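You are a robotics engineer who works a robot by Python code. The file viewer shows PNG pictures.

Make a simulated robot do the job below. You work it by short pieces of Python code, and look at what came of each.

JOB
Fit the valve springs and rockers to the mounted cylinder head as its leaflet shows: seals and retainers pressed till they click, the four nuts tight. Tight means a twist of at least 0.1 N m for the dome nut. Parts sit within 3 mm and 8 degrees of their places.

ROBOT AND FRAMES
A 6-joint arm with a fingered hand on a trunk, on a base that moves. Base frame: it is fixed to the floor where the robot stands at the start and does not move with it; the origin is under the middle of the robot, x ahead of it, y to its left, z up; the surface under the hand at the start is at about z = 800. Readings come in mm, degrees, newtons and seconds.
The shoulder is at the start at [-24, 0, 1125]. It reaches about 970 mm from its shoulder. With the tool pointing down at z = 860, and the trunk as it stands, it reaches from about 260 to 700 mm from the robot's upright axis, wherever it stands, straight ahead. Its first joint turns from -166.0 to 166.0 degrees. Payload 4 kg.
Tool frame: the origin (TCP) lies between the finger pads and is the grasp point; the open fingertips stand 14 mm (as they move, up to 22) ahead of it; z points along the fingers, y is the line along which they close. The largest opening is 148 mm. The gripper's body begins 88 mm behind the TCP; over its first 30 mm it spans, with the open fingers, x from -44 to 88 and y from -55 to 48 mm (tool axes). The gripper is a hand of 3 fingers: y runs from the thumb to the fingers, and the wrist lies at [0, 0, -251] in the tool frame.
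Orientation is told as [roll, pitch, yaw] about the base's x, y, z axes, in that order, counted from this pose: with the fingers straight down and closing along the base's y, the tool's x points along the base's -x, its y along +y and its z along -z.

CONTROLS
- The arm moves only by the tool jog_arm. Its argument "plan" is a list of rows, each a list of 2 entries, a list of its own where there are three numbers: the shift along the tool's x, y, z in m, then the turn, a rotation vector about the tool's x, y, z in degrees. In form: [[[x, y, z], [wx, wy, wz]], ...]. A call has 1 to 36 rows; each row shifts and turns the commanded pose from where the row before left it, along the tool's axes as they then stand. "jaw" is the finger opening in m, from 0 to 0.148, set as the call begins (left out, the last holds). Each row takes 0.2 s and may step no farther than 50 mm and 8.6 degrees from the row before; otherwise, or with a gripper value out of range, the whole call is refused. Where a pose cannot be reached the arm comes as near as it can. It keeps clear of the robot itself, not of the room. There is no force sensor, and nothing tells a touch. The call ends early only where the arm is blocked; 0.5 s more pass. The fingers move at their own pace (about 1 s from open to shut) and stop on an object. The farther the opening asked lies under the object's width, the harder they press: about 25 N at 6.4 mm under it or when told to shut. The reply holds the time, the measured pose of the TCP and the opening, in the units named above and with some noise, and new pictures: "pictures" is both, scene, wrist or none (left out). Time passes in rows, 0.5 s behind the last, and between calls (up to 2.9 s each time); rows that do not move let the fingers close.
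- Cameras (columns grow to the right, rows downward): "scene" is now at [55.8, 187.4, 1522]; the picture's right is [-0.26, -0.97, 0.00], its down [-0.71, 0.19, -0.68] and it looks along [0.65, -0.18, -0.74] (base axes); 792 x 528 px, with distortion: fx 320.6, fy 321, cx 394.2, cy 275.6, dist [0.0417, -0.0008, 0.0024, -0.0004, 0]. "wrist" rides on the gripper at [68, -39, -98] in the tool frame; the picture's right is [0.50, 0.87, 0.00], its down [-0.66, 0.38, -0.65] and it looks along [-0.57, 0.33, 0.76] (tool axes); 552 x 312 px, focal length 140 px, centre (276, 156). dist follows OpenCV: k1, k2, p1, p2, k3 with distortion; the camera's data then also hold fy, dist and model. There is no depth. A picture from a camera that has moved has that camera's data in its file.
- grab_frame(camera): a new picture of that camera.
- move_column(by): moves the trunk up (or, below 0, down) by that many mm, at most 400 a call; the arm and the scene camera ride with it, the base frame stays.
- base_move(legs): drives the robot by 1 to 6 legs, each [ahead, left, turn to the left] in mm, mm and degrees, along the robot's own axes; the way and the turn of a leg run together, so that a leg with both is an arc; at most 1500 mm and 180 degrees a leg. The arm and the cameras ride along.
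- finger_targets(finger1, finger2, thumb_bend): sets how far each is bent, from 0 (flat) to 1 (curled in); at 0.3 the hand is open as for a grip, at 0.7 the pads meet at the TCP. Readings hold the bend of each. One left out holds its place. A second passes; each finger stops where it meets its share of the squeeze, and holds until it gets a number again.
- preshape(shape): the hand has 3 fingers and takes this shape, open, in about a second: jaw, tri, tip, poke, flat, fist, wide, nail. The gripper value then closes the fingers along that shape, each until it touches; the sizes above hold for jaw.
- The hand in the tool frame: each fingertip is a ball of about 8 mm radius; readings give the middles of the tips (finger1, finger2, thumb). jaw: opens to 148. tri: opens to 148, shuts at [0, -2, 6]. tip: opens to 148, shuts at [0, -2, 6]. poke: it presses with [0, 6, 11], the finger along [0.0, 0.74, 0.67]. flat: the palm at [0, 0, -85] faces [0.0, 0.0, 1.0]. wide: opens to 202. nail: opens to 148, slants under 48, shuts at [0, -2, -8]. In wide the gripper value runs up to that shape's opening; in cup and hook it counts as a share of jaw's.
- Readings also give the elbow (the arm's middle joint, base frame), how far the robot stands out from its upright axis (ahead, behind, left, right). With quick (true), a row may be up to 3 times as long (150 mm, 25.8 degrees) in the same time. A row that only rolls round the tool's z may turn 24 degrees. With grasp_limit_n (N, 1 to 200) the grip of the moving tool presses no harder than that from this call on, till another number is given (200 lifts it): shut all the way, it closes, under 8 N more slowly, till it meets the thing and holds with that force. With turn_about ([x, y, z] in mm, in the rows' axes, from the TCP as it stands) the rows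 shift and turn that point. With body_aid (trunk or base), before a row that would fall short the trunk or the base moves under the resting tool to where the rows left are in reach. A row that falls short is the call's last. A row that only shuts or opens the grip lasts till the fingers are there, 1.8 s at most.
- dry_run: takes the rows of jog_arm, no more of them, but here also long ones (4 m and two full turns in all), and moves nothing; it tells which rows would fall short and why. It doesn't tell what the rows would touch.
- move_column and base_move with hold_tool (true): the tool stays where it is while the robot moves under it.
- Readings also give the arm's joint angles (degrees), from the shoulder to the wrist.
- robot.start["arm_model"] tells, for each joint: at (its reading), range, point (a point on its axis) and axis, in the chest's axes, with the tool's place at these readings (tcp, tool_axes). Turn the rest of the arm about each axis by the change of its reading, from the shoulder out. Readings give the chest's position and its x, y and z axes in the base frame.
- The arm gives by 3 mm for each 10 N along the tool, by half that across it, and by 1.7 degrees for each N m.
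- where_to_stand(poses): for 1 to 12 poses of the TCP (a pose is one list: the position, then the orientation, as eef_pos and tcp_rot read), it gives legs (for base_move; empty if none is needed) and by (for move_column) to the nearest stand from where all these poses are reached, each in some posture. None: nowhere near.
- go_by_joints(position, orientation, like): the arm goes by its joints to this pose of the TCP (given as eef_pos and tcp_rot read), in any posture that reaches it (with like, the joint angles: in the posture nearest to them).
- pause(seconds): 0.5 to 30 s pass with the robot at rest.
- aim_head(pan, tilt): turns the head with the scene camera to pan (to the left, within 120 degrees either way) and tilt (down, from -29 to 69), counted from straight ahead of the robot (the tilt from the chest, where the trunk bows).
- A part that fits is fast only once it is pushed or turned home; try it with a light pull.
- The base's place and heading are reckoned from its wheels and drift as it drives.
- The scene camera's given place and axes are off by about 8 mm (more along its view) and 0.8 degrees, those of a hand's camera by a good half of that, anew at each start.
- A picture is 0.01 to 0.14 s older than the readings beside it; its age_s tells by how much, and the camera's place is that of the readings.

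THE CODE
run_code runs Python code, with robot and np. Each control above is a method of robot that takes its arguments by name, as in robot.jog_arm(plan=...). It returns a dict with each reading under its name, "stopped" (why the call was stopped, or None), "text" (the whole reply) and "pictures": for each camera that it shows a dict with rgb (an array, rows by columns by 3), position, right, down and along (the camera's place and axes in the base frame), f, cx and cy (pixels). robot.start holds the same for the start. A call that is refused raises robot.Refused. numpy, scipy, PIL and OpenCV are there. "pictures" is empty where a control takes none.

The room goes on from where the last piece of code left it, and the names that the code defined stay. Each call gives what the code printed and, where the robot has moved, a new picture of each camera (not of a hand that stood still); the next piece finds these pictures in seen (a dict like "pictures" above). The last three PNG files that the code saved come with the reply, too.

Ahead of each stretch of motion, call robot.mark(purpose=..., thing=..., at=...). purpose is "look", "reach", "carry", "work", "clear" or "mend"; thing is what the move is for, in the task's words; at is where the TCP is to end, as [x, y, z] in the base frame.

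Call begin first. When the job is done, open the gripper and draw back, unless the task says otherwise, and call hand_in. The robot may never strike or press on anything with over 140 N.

Request:
begin()

```text
The code runs in /workdir/runs/start0.
time_s: 0.0
eef_pos: [338.4, 66.4, 1132.7]
tcp_rot: [0.0, 0.0, 0.0]
grip_width: 147.8
shape: jaw
bend: [0.3, 0.3, 0.3]
fingertips: [[71.6, 41.4, 6.2], [-71.1, 40.4, 6.7], [0.5, -82.1, 6.5]]
joint angles: [-11.6, -6.8, 0.0, 115.3, -1.7, 64.1, -77.7]
elbow: [19.3, -0.5, 1501.2]
trunk travel left (down, up): [-275.0, 42.0]
robot x, y, heading: [-0.5, 4.7, 0.1]
stands out: [422.0, 278.0, 352.0, 260.0]
chest position: [-54.4, -0.5, 1129.7]
chest axes: [[0.9912, 0.0, -0.1322], [0.0, 1.0, 0.0], [0.1322, 0.0, 0.9912]]
head pan, tilt: [-15.1, 47.3]
at 0 s; pictures: scene, wrist
```

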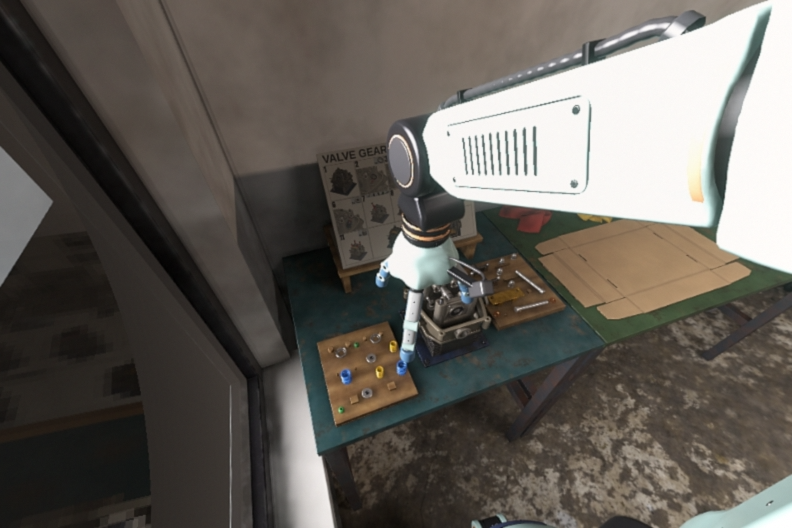

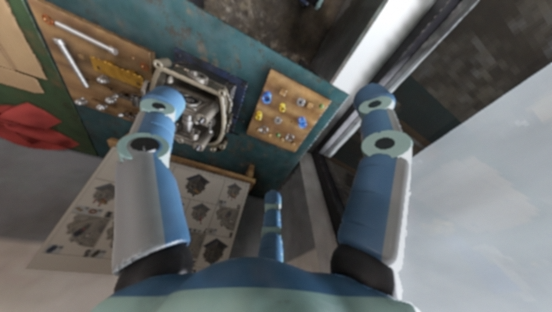

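```python
import numpy as np, cv2, os
from PIL import Image
s=robot.start
for k,v in s.items():
    if k!='pictures': print(k, v)
for c,p in s['pictures'].items():
    print(c,{k:v for k,v in p.items() if k!='rgb'})
print(os.getcwd(), os.listdir('.'))
def crop(rgb,x0,y0,x1,y1,sc,name):
    im=Image.fromarray(rgb[y0:y1,x0:x1]).resize(((x1-x0)*sc,(y1-y0)*sc),Image.BICUBIC); im.save(name)
crop(s['pictures']['scene']['rgb'],290,130,590,440,4,'a.png')
crop(s['pictures']['wrist']['rgb'],0,0,400,312,3,'b.png')
```

```text
stopped None
text time_s: 0.0
eef_pos: [338.4, 66.4, 1132.7]
tcp_rot: [0.0, 0.0, 0.0]
grip_width: 147.8
shape: jaw
bend: [0.3, 0.3, 0.3]
fingertips: [[71.6, 41.4, 6.2], [-71.1, 40.4, 6.7], [0.5, -82.1, 6.5]]
joint angles: [-11.6, -6.8, 0.0, 115.3, -1.7, 64.1, -77.7]
elbow: [19.3, -0.5, 1501.2]
trunk travel left (down, up): [-275.0, 42.0]
robot x, y, heading: [-0.5, 4.7, 0.1]
stands out: [422.0, 278.0, 352.0, 260.0]
chest position: [-54.4, -0.5, 1129.7]
chest axes: [[0.9912, 0.0, -0.1322], [0.0, 1.0, 0.0], [0.1322, 0.0, 0.9912]]
head pan, tilt: [-15.1, 47.3]
time_s 0.0
eef_pos [338.4, 66.4, 1132.7]
tcp_rot [0.0, 0.0, 0.0]
grip_width 147.8
shape jaw
bend [0.3, 0.3, 0.3]
fingertips [[71.6, 41.4, 6.2], [-71.1, 40.4, 6.7], [0.5, -82.1, 6.5]]
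joint angles [-11.6, -6.8, 0.0, 115.3, -1.7, 64.1, -77.7]
elbow [19.3, -0.5, 1501.2]
trunk travel left (down, up) [-275.0, 42.0]
robot x, y, heading [-0.5, 4.7, 0.1]
stands out [422.0, 278.0, 352.0, 260.0]
chest position [-54.4, -0.5, 1129.7]
chest axes [[0.9912, 0.0, -0.1322], [0.0, 1.0, 0.0], [0.1322, 0.0, 0.9912]]
head pan, tilt [-15.1, 47.3]
arm_model {'at': [-11.62, -6.85, 0.0, 115.26, -1.7, 64.15, -77.74], 'range': [[-164.0, 164.0], [-84.0, 118.0], [0.0, 0.0], [2.0, 147.0], [-164.0, 164.0], [-115.0, 115.0], [-172.0, 172.0]], 'point': [[30.0, 0.0, -167.5], [30.0, 0.0, 0.0], [16.9, -2.7, 111.5], [23.2, -1.4, 376.3], [137.8, 22.2, 377.4], [356.2, 67.1, 303.2], [365.5, 67.1, 233.8]], 'axis': [[0.0, 0.0, -1.0], [-0.2014, 0.9795, 0.0], [0.0, 0.0, 0.0], [-0.2014, 0.9795, 0.0], [0.9294, 0.1911, -0.3158], [-0.2105, 0.9772, -0.0282], [0.1325, 0.0, -0.9912]], 'slides': [False, False, False, False, False, False, False], 'tcp': [389.4, 67.1, 54.7], 'tool_axes': [[-0.9912, 0.0, -0.1325], [0.0, 1.0, 0.0], [0.1325, 0.0, -0.9912]]}
scene {'position': array([  55.8,  187.4, 1522. ]), 'right': array([-0.2608, -0.9654,  0.    ]), 'down': array([-0.7099,  0.1917, -0.6777]), 'along': array([ 0.6543, -0.1767, -0.7353]), 'f': 320.6, 'cx': 394.2, 'cy': 275.6, 'fy': 321.0, 'dist': array([ 0.0417, -0.0008,  0.0024, -0.0004,  0.    ]), 'model': 'radial', 'age_s': 0.106}
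wrist {'position': array([ 271.8,   28.7, 1230.2]), 'right': array([-5.006e-01,  8.656e-01, -5.000e-04]), 'down': array([0.6544, 0.3788, 0.6545]), 'along': array([ 0.5667,  0.3274, -0.7561]), 'f': 140.1, 'cx': 276.0, 'cy': 156.0, 'age_s': 0.096}
/workdir/runs/start0 ['now.json', '.link', '.new', '.mark', '.shown', 'printed.txt', 'pics']
at 0 s; pictures: a.png, b.png
```

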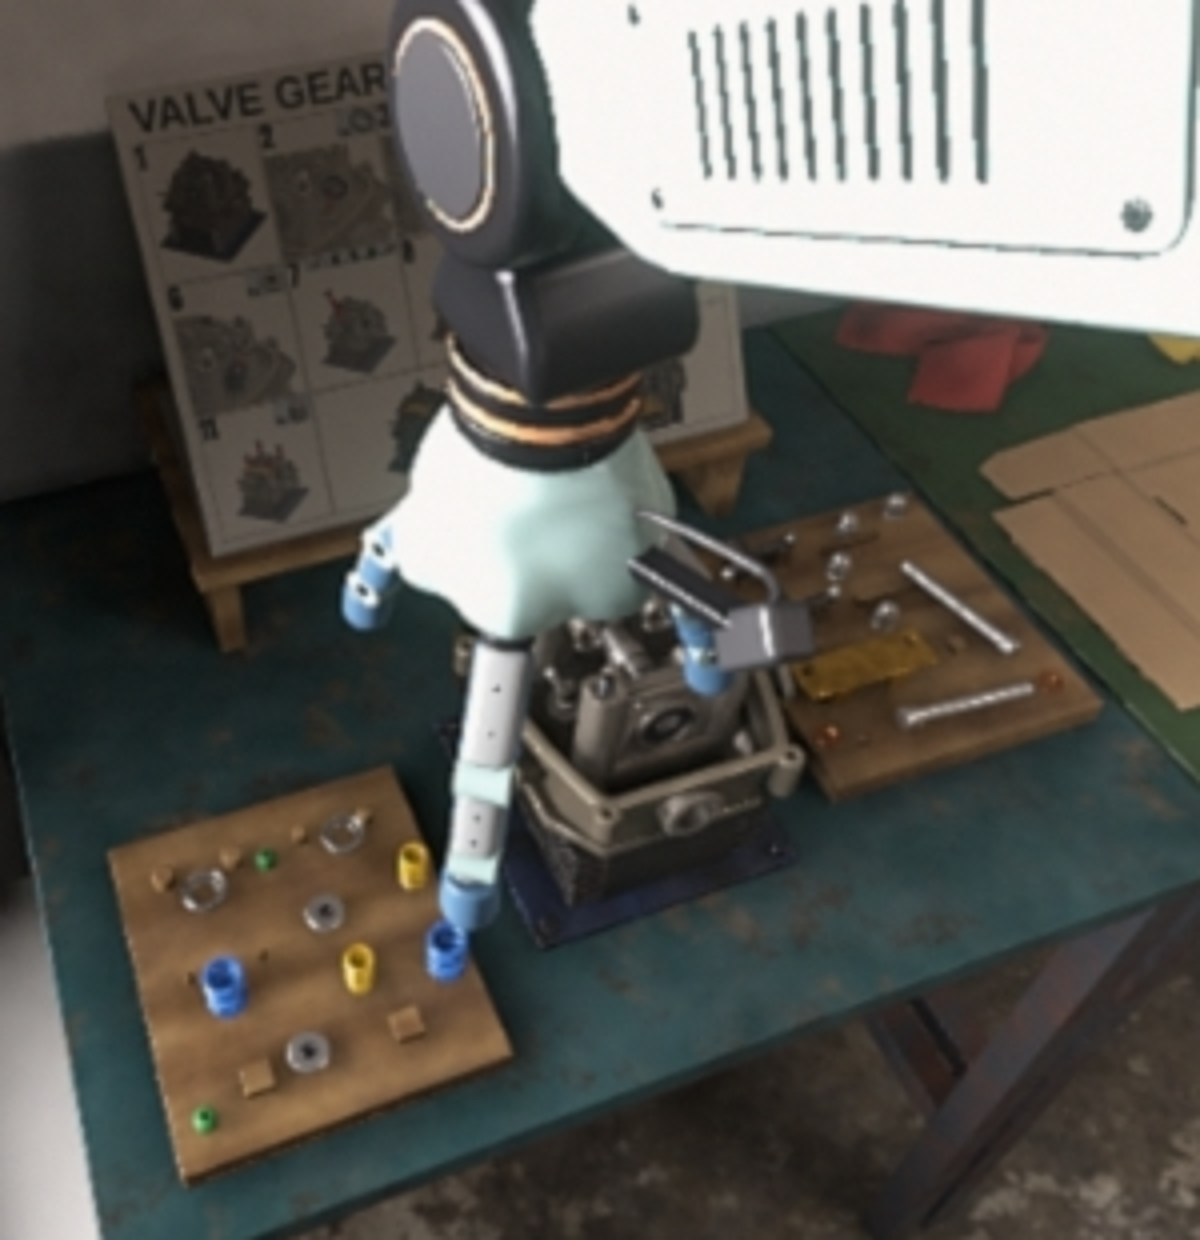

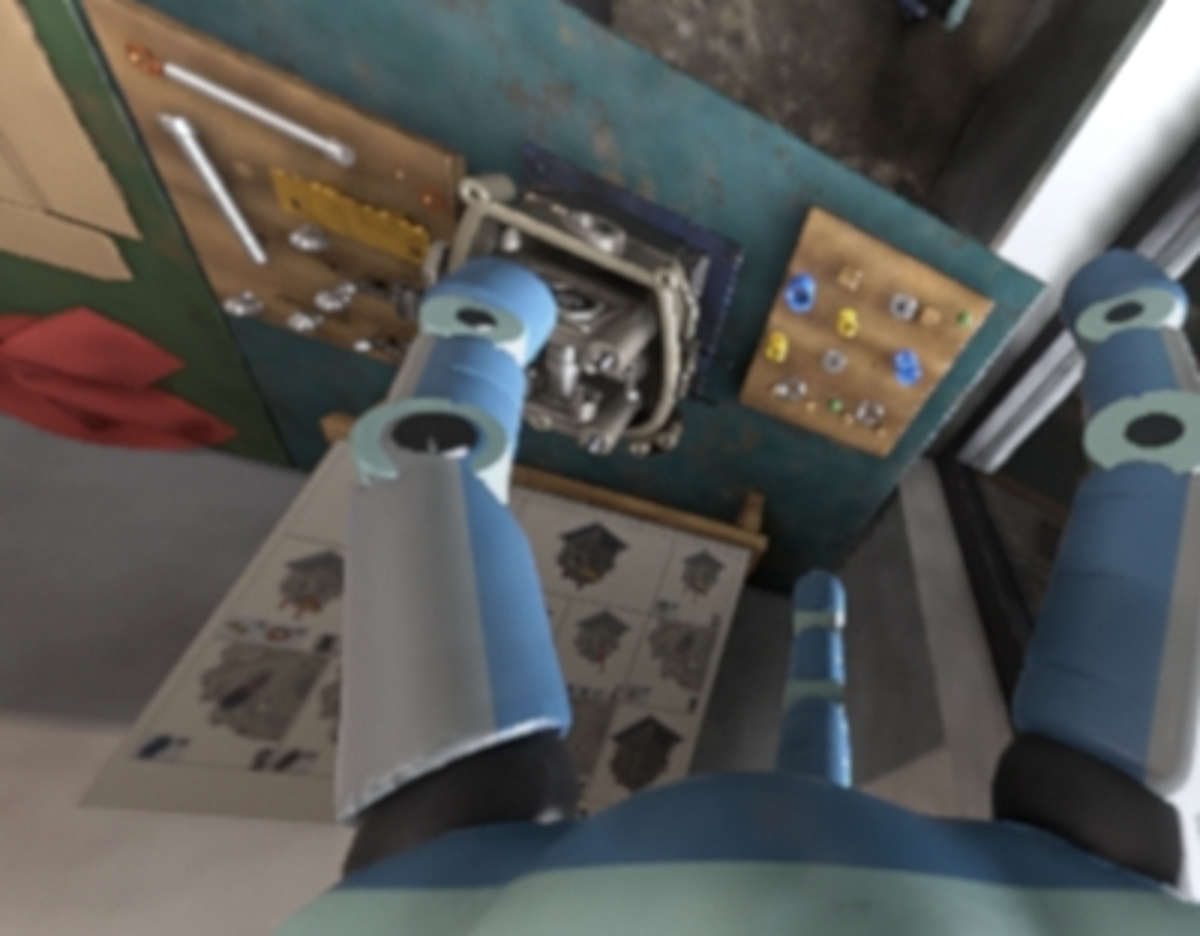

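```python
from scipy.spatial.transform import Rotation as Rot
import pickle, json
np.set_printoptions(precision=1, suppress=True, linewidth=160)
def Kd(p):
    K=np.array([[p['f'],0,p['cx']],[0,p.get('fy',p['f']),p['cy']],[0,0,1.]])
    return K, np.array(p.get('dist',np.zeros(5)),float)
def camR(p):
    M=np.array([p['right'],p['down'],p['along']],float).T
    u,_,vt=np.linalg.svd(M); return u@vt
def ray(p,u,v):
    K,d=Kd(p); x=cv2.undistortPoints(np.array([[[u,v]]],float),K,d)[0,0]
    r=camR(p)@np.array([x[0],x[1],1]); return np.array(p['position'],float), r/np.linalg.norm(r)
def onz(p,u,v,z):
    o,r=ray(p,u,v); return o+r*(z-o[2])/r[2]
def proj(p,P):
    K,d=Kd(p); P=np.atleast_2d(np.array(P,float)); X=(P-p['position'])@camR(p)
    return cv2.projectPoints(X.reshape(-1,1,3),np.zeros(3),np.zeros(3),K,d)[0].reshape(-1,2)
def tri(obs):
    A=np.zeros((3,3)); b=np.zeros(3); L=[]
    for p,u,v in obs:
        o,r=ray(p,u,v); M=np.eye(3)-np.outer(r,r); A+=M; b+=M@o; L.append((o,M))
    X=np.linalg.solve(A,b); return X, np.array([np.linalg.norm(M@(X-o)) for o,M in L])
S0=s['pictures']['scene']; W0=s['pictures']['wrist']
def a2s(x,y): return (290+(x+.5)/4-.5,130+(y+.5)/4-.5)
def b2w(x,y): return ((x+.5)/3-.5,(y+.5)/3-.5)
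pairs={'trayL near-left':((187,1178),(993,303)),'trayL near-right':((512,1050),(812,207)),'trayL far-left':((108,852),(887,455)),'trayL far-right':((390,766),(740,400)),
'green1':((204,1118),(964,318)),'green2':((265,858),(835,406)),'orange1':((828,735),(432,200)),'orange2':((1050,681),(141,58)),'leaf bl':((212,555),(752,550)),'head corner':((790,757),(472,190)),'head corner2':((607,813),(667,277))}
for k,(a,b) in pairs.items():
    print(k,*tri([(S0,*a2s(*a)),(W0,*b2w(*b))]))
for k,(u,v) in {'table nl':(318,453),'table nr':(606,344),'table fl':(283,258)}.items(): print(k,onz(S0,u,v,800))
print([m for m in dir(robot) if not m.startswith('_')])
```

```text
trayL near-left [317.8 245.6 800.7] [2.1 2.1]
trayL near-right [342.2  51.6 780.2] [1.7 1.7]
trayL far-left [529.2 266.4 801.6] [4. 4.]
trayL far-right [566.   71.6 772.4] [4.7 4.7]
green1 [345.2 231.7 800.2] [0.8 0.8]
green2 [501.  170.7 797.3] [4.2 4.2]
orange1 [ 469.3 -204.2  844.1] [8. 8.]
orange2 [ 458.7 -345.3  867.2] [6.7 6.7]
leaf bl [693.4 162.  885. ] [5.8 5.8]
head corner [ 414.4 -135.7  917.5] [8. 8.]
head corner2 [435.9 -34.3 856.3] [1. 1.]
table nl [271.9 287.4 800. ]
table nr [ 334.1 -440.9  800. ]
table fl [865.7 338.3 800. ]
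['Refused', 'start']
at 0 s; pictures: none, as the robot has not moved
```

```python
import time
def avg(cam,n=6):
    ims=[];ps=[]
    for i in range(n):
        r=robot.grab_frame(camera=cam); p=r['pictures'][cam]; ims.append(p['rgb'].astype(float)); ps.append(p)
    q=dict(ps[-1]); q['rgb']=np.clip(np.mean(ims,0),0,255).round().astype(np.uint8); q['f32']=np.mean(ims,0).astype(np.float32)
    for k in ('position','right','down','along'): q[k]=np.mean([p[k] for p in ps],0)
    q['std']=np.std(ims,0).mean()
    return q,r
t=time.time()
S0a,r=avg('scene'); print(time.time()-t, S0a['std'], r.keys(), r['text'])
W0a,r=avg('wrist'); print(W0a['std'], W0a['position'])
def show(rgb,box,sc,name,gamma=1.0,gain=1.0,grid=0,pts=None):
    x0,y0,x1,y1=box
    a=np.clip(rgb[y0:y1,x0:x1].astype(np.float32)/255*gain,0,1)**gamma
    a=cv2.resize(a,None,fx=sc,fy=sc,interpolation=cv2.INTER_CUBIC)
    a=np.ascontiguousarray((np.clip(a,0,1)*255).astype(np.uint8))
    if grid:
        for x in range((x0//grid+1)*grid,x1,grid):
            X=int((x-x0+.5)*sc); cv2.line(a,(X,0),(X,8),(255,255,0),1); cv2.putText(a,str(x),(X-12,20),0,0.4,(255,255,0),1)
        for y in range((y0//grid+1)*grid,y1,grid):
            Y=int((y-y0+.5)*sc); cv2.line(a,(0,Y),(8,Y),(255,255,0),1); cv2.putText(a,str(y),(10,Y+4),0,0.4,(255,255,0),1)
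    if pts is not None:
        for u,v in pts:
            cv2.drawMarker(a,(int(round((u-x0+.5)*sc)),int(round((v-y0+.5)*sc))),(255,0,255),cv2.MARKER_CROSS,9,1)
    Image.fromarray(a).save(name)
show(S0a['f32'],(400,245,575,375),7,'a.png',0.7,grid=10)
show(S0a['f32'],(310,310,430,430),8,'b.png',0.8,grid=10)
show(W0a['f32'],(0,0,260,290),4,'c.png',0.8,grid=20)
for k,(u,v) in {'stand leg L':(348,291),'stand leg R':(470,258)}.items(): print(k,onz(S0,u,v,800))
```

```text
6.638805866241455 0.6629771598146612 dict_keys(['stopped', 'text', 'taken', 'pictures']) taken
3.2091628451016407 [ 271.8   28.7 1230.2]
stand leg L [674.4 160.5 800. ]
stand leg R [ 709.1 -241.8  800. ]
at 0 s; pictures: a.png, b.png, c.png
```

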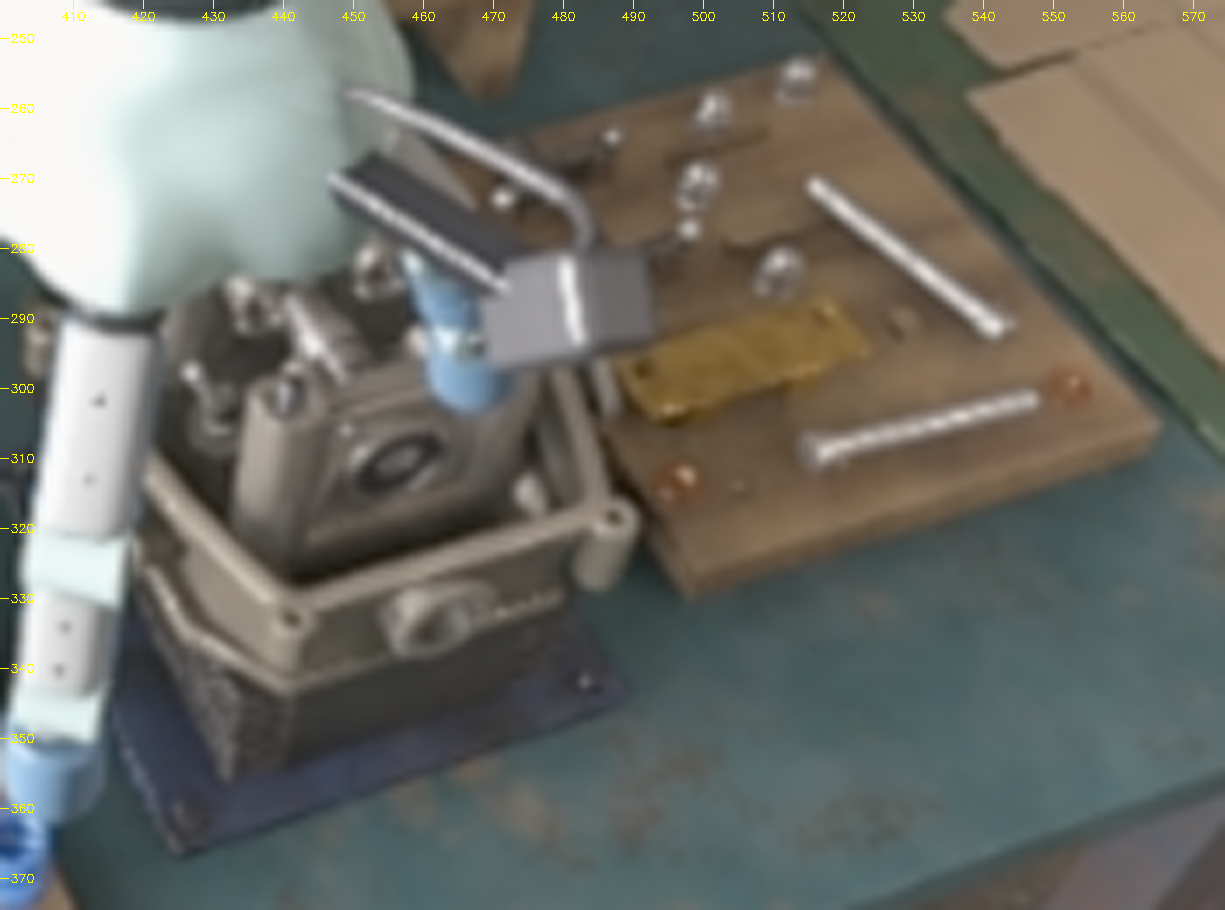

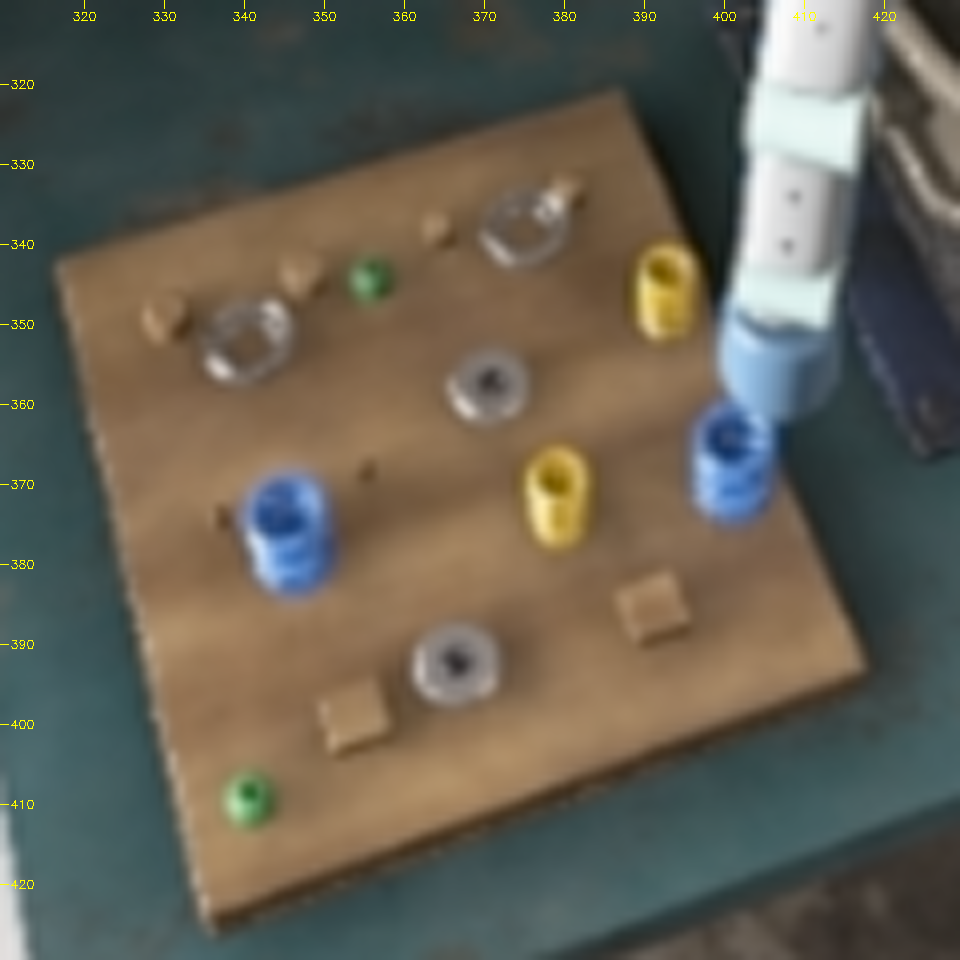

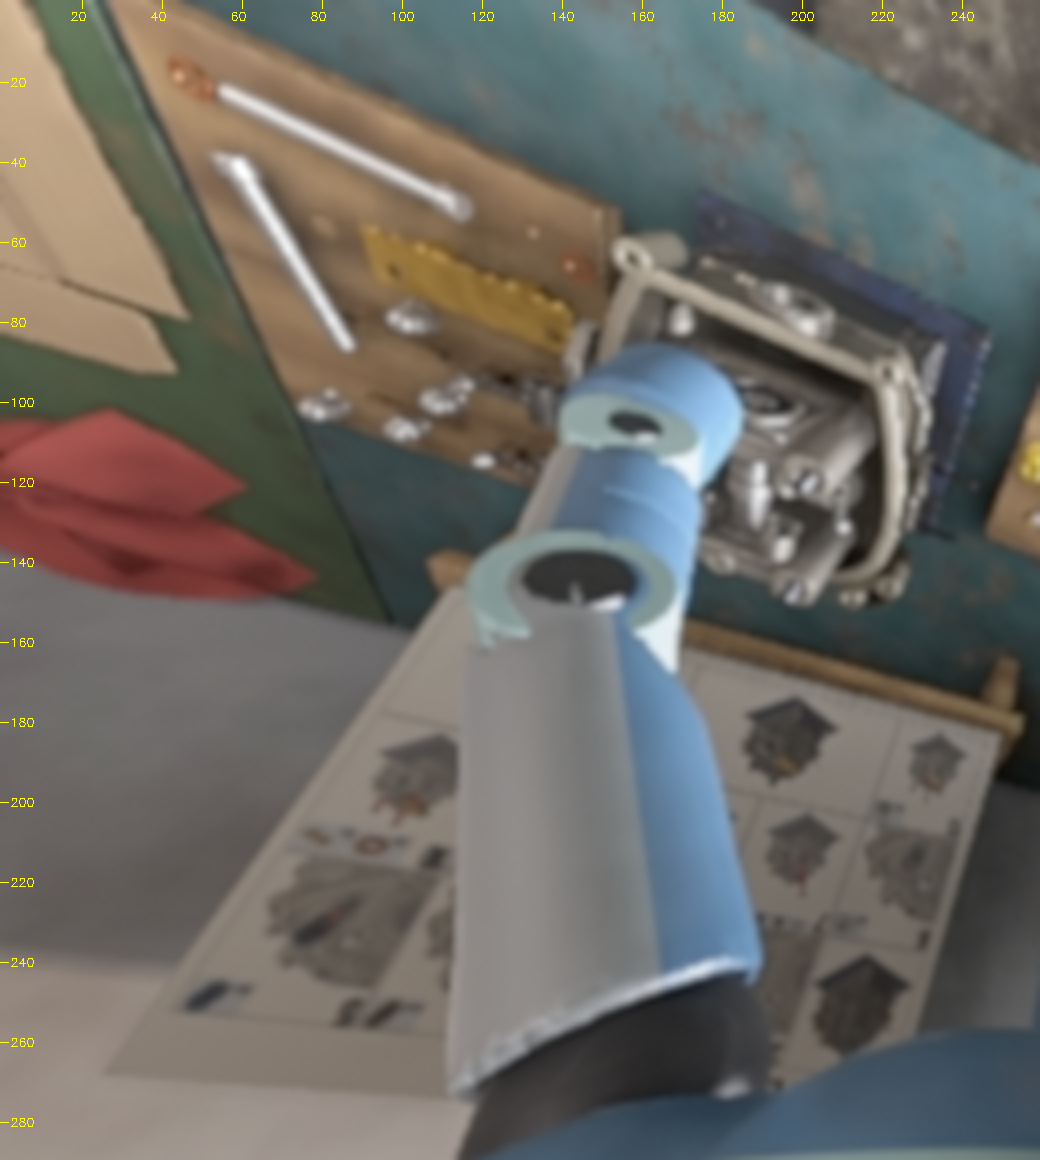

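```python
from scipy.optimize import least_squares
def leafpts(x):
    BL=x[:3]; yaw,lean,w,h=x[3:]
    ex=np.array([np.sin(yaw),-np.cos(yaw),0]); n=np.array([np.cos(yaw),np.sin(yaw),0])
    ey=n*np.sin(lean)+np.array([0,0,np.cos(lean)])
    return BL,BL+w*ex,BL+h*ey,BL+w*ex+h*ey,ex,ey
def res(x):
    BL,BR,TL,TR,_,_=leafpts(x)
    return np.r_[(proj(S0,[BL,BR,TL])-[[343,269],[477,236],[317,154]]).ravel(),(proj(W0,[BL,BR,TR])-[[250.3,183],[113,148],[26,268]]).ravel()]
o=least_squares(res,[690,165,870,0.1,0.3,400,300]); print(o.x[:3],np.degrees(o.x[3:5]),o.x[5:],o.fun)
print(*leafpts(o.x),sep='\n')
for k,(u,v,z) in {'trayL nl':(336,424,812),'trayL nr':(417.5,392.5,812),'trayL fl':(316.5,342.5,812),'trayL fr':(387,321,812),'base nl':(425,367,802),'base nr':(489,344,802),'trayR nl':(498,326,820),'trayR nr':(565,305,820),'trayR fr':(518,252,820),'stud nl':(440,299,950),'rim nl':(441,333,900),'rim nr':(487,318,900)}.items(): print(k,onz(S0,u,v,z))
for k,(u,v,z) in {'trayL nl':(330.5,100.5,812),'trayL nr':(270,68.5,812),'trayL fl':(295,151,812),'trayL fr':(246,133,812),'base nl':(247,81,802),'base nr':(175,47,802),'rim nl':(221,92,900),'rim nr':(157,64,900)}.items(): print('w',k,onz(W0,u,v,z))
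show(S0a['f32'],(305,135,485,300),6,'a.png',0.7,1.5,grid=10)
```

```text
[658.  159.9 915.1] [ 5.8 28. ] [404.4 282.4] [ 1.7 -1.5  1.5 -3.9  0.3 -0.3  3.4 -0.1  2.5 -2.6 -0.  -0.2]
[658.  159.9 915.1]
[ 698.7 -242.5  915.1]
[ 789.7  173.2 1164.6]
[ 830.4 -229.2 1164.6]
[ 0.1 -1.   0. ]
[0.5 0.  0.9]
trayL nl [312.2 244.3 812. ]
trayL nr [330.4  59.1 812. ]
trayL fl [518.1 265.  812. ]
trayL fr [534.2  78.  812. ]
base nl [388.4  20.6 802. ]
base nr [ 406.1 -156.7  802. ]
trayR nl [ 439.6 -194.7  820. ]
trayR nr [ 455.4 -401.5  820. ]
trayR fr [ 676.7 -387.6  820. ]
stud nl [468.  -31.7 950. ]
rim nl [411.7 -18.3 900. ]
rim nr [ 422.5 -136.9  900. ]
w trayL nl [318.2 240.4 812. ]
w trayL nr [336.2  48.  812. ]
w trayL fl [526.9 260.1 812. ]
w trayL fr [546.2  67.4 812. ]
w base nl [395.7   7.6 802. ]
w base nr [ 413.5 -171.5  802. ]
w rim nl [417.1 -29.4 900. ]
w rim nr [ 428.4 -154.2  900. ]
at 0 s; pictures: a.png
```

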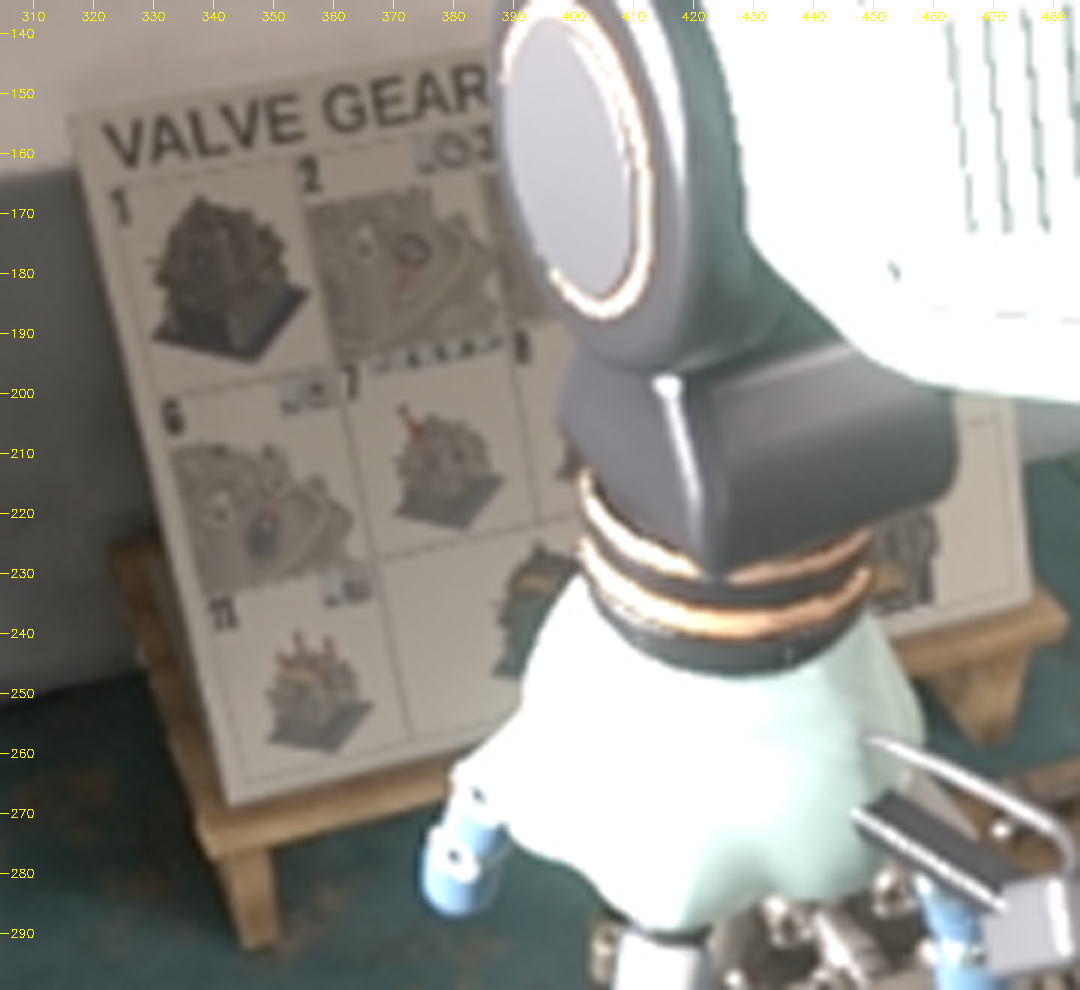

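```python
from scipy.spatial.transform import Slerp
R0=np.diag([-1.,1,-1])
def Rx(a): return Rot.from_euler('x',a,degrees=True).as_matrix()
def Ry(a): return Rot.from_euler('y',a,degrees=True).as_matrix()
def Rz(a): return Rot.from_euler('z',a,degrees=True).as_matrix()
def rpy2R(r): return Rot.from_euler('xyz',r,degrees=True).as_matrix()@R0
def R2rpy(R): return Rot.from_matrix(R@R0.T).as_euler('xyz',degrees=True)
class St: pass
st=St(); st.P=np.array(s['eef_pos'],float); st.R=rpy2R(s['tcp_rot']); st.last=s; st.log=[]
def rows_to(wps,step=40,astep=7.5,P=None,R=None,ease=True):
    """wps: list of (pos,R[,step]); returns rows in tool axes, and the poses"""
    P=st.P.copy() if P is None else np.array(P,float); R=st.R.copy() if R is None else R
    rows=[];poses=[]
    for w in wps:
        P1=np.array(w[0],float); R1=R if w[1] is None else w[1]; sp=w[2] if len(w)>2 else step
        rv=Rot.from_matrix(R.T@R1).as_rotvec(); ang=np.degrees(np.linalg.norm(rv))
        n=max(1,int(np.ceil(max(np.linalg.norm(P1-P)/sp,ang/astep)-1e-6)))
        Pa,Ra=P.copy(),R.copy()
        for i in range(1,n+1):
            Pn=Pa+(P1-Pa)*i/n; Rn=Ra@Rot.from_rotvec(rv*i/n).as_matrix()
            rows.append([list(map(float,R.T@(Pn-P)/1000)),list(map(float,np.degrees(Rot.from_matrix(R.T@Rn).as_rotvec())))])
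            P,R=Pn,Rn; poses.append((P,R))
    return rows,poses
ZERO=[[0,0,0],[0,0,0]]
def brief(r):
    print('t',r['time_s'],'pos',r['eef_pos'],'rot',r['tcp_rot'],'w',r['grip_width'],'stop',r['stopped'],'| err',np.array(r['eef_pos'])-st.P,'aerr',np.degrees(Rot.from_matrix(rpy2R(r['tcp_rot'])@st.R.T).as_rotvec()),'| q',r['joint angles'])
def go(wps,step=40,astep=7.5,hold=0,pre=0,**kw):
    rows,poses=rows_to(wps,step,astep)
    rows=[ZERO]*pre+rows+[ZERO]*hold
    r=robot.jog_arm(plan=rows,**kw)
    if poses: st.P,st.R=poses[-1]
    st.last=r; brief(r); st.log.append((st.P.copy(),st.R.copy(),{k:v for k,v in r.items() if k!='pictures'}))
    if r['stopped']: print('STOPPED',r['text'])
    return r
def dry(wps,step=40,astep=7.5):
    rows,_=rows_to(wps,step,astep); r=robot.dry_run(plan=rows); print(len(rows),'rows:',r['text'])
CAM=np.array([68,-39,-98.])
HAND=np.array([[71,41,14],[-71,41,14],[0,-82,14],[79,49,6],[-79,49,6],[0,-90,6],[88,-55,-98],[88,-20,-98],[-44,48,-98],[-44,-48,-98]],float)
LB=np.array([670,160,890.]); Ln=Rz(6)@np.array([np.cos(np.radians(26)),0,-np.sin(np.radians(26))]); Lx=Rz(6)@np.array([0,-1,0.]); Ly=np.cross(Lx,Ln)*-1
print(Ly)
def lookpose(a,b,d,th):
    R=Rz(6)@Ry(-th)@Rz(-30)@R0; C=LB+a*Lx+b*Ly-d*Ln; P=C-R@CAM
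    H=P+HAND@R.T; print('tcp',P,'cam',C,'clear',(-(H-LB)@Ln).min().round(),'zmin',H[:,2].min().round())
    return P,R
P1,R1=lookpose(205,130,235,42)
dry([(P1,R1)])
```

```text
[-0.4 -0.  -0.9]
tcp [547.9 -59.2 855.8] cam [424.7 -71.9 876.2] clear 71.0 zmin 818.0
10 rows: would fall short: row 8, 9, 10 (row 8: joint 6 at its end (1 is at the shoulder); short by 36.0 mm and 5.0 degrees; another posture of the arm reaches the last pose; with body_aid the robot looks for a place from which the rows are in reach)
fingertips at the last pose, as now bent (base frame): [[515.0, 10.0, 823.0], [613.0, -51.0, 906.0], [530.0, -132.0, 823.0]]
at 0 s; pictures: scene, wrist
```

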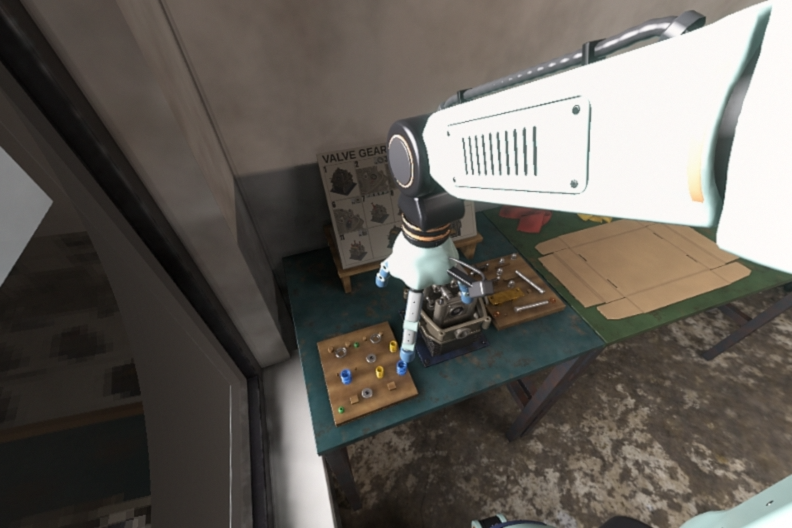

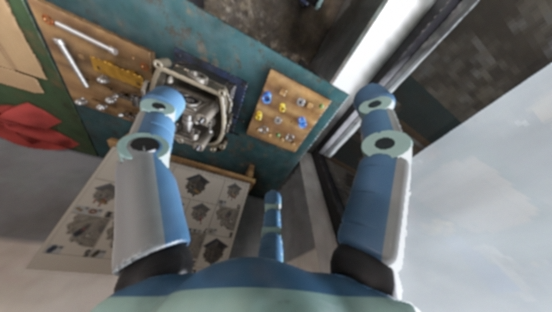

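```python
Ly=np.cross(Lx,Ln); Ly=Ly*np.sign(Ly[2]); print(Ly*100)
P1,R1=lookpose(205,110,235,45)
dry([(P1,R1)])
P2,R2=lookpose(100,140,150,64)
P3,R3=lookpose(310,140,150,64)
dry([(P1,R1),(P2,R2),(P3,R3)])
```

```text
[43.6  4.6 89.9]
tcp [ 653.4  -48.1 1078. ] cam [ 529.3  -60.9 1091.9] clear 77.0 zmin 1039.0
9 rows: every row is in reach
fingertips at the last pose, as now bent (base frame): [[622.0, 21.0, 1044.0], [716.0, -41.0, 1131.0], [637.0, -121.0, 1044.0]]
tcp [ 729.2   65.4 1109.1] cam [ 607.4   52.9 1081.6] clear 38.0 zmin 1059.0
tcp [ 751.2 -143.4 1109.1] cam [ 629.4 -156.  1081.6] clear 38.0 zmin 1059.0
19 rows: would fall short: row 12, 13 (row 12: joint 6 at its end (1 is at the shoulder); short by 34.0 mm and 6.0 degrees; another posture of the arm reaches the last pose; with body_aid the robot looks for a place from which the rows are in reach)
fingertips at the last pose, as now bent (base frame): [[732.0, -73.0, 1069.0], [793.0, -138.0, 1180.0], [747.0, -215.0, 1069.0]]
at 0 s; pictures: scene, wrist
```

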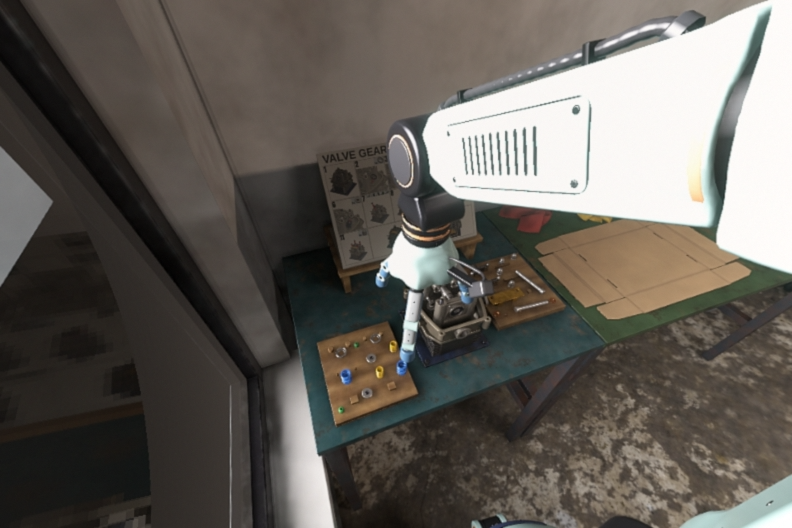

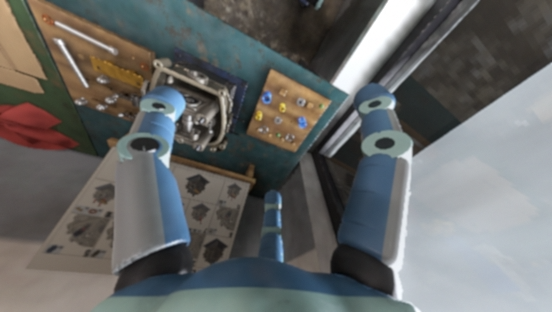

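```python
DB={'S0':S0a,'W0':W0a}
def snap(name,n=6,cams=('wrist','scene')):
    for c in cams:
        q,_=avg(c,n if c=='wrist' else max(2,n//2)); q['state']={k:v for k,v in st.last.items() if k not in('pictures','text')}; q['cmd']=(st.P.copy(),st.R.copy())
        DB[('W' if c=='wrist' else 'S')+str(name)]=q
    pickle.dump(DB,open('db.pkl','wb'))
robot.mark(purpose='look',thing='leaflet',at=[float(x) for x in P1])
Pm=(st.P+P1)/2+[0,-20,0]; Rm=Slerp([0,1],Rot.from_matrix([st.R,R1]))(0.5).as_matrix()
go([(Pm,Rm)]); snap(1)
go([(P1,R1)]); snap(2,10)
show(DB['W1']['f32'],(0,0,552,312),3,'a.png',0.8)
show(np.rot90(DB['W2']['f32'],2),(0,0,552,312),3,'b.png',0.8,1.2)
show(DB['S2']['f32'],(290,130,590,440),4,'c.png',0.7,1.2)
```

```text
t 1.5 pos [496.1, -12.2, 1105.3] rot [9.6, -20.4, -13.2] w 147.8 stop None | err [ 0.2 -1.3 -0.1] aerr [0.1 0.2 0.1] | q [4.7, 4.1, 0.0, 109.7, 11.7, 37.6, -91.0]
t 3.0 pos [654.8, -47.3, 1075.5] rot [26.1, -37.4, -32.8] w 147.8 stop None | err [ 1.4  0.8 -2.5] aerr [-0.1  0.5  0.1] | q [8.0, 21.1, 0.0, 99.1, 52.0, 13.6, -120.7]
at 3 s; pictures: scene, wrist, a.png, b.png, c.png
```

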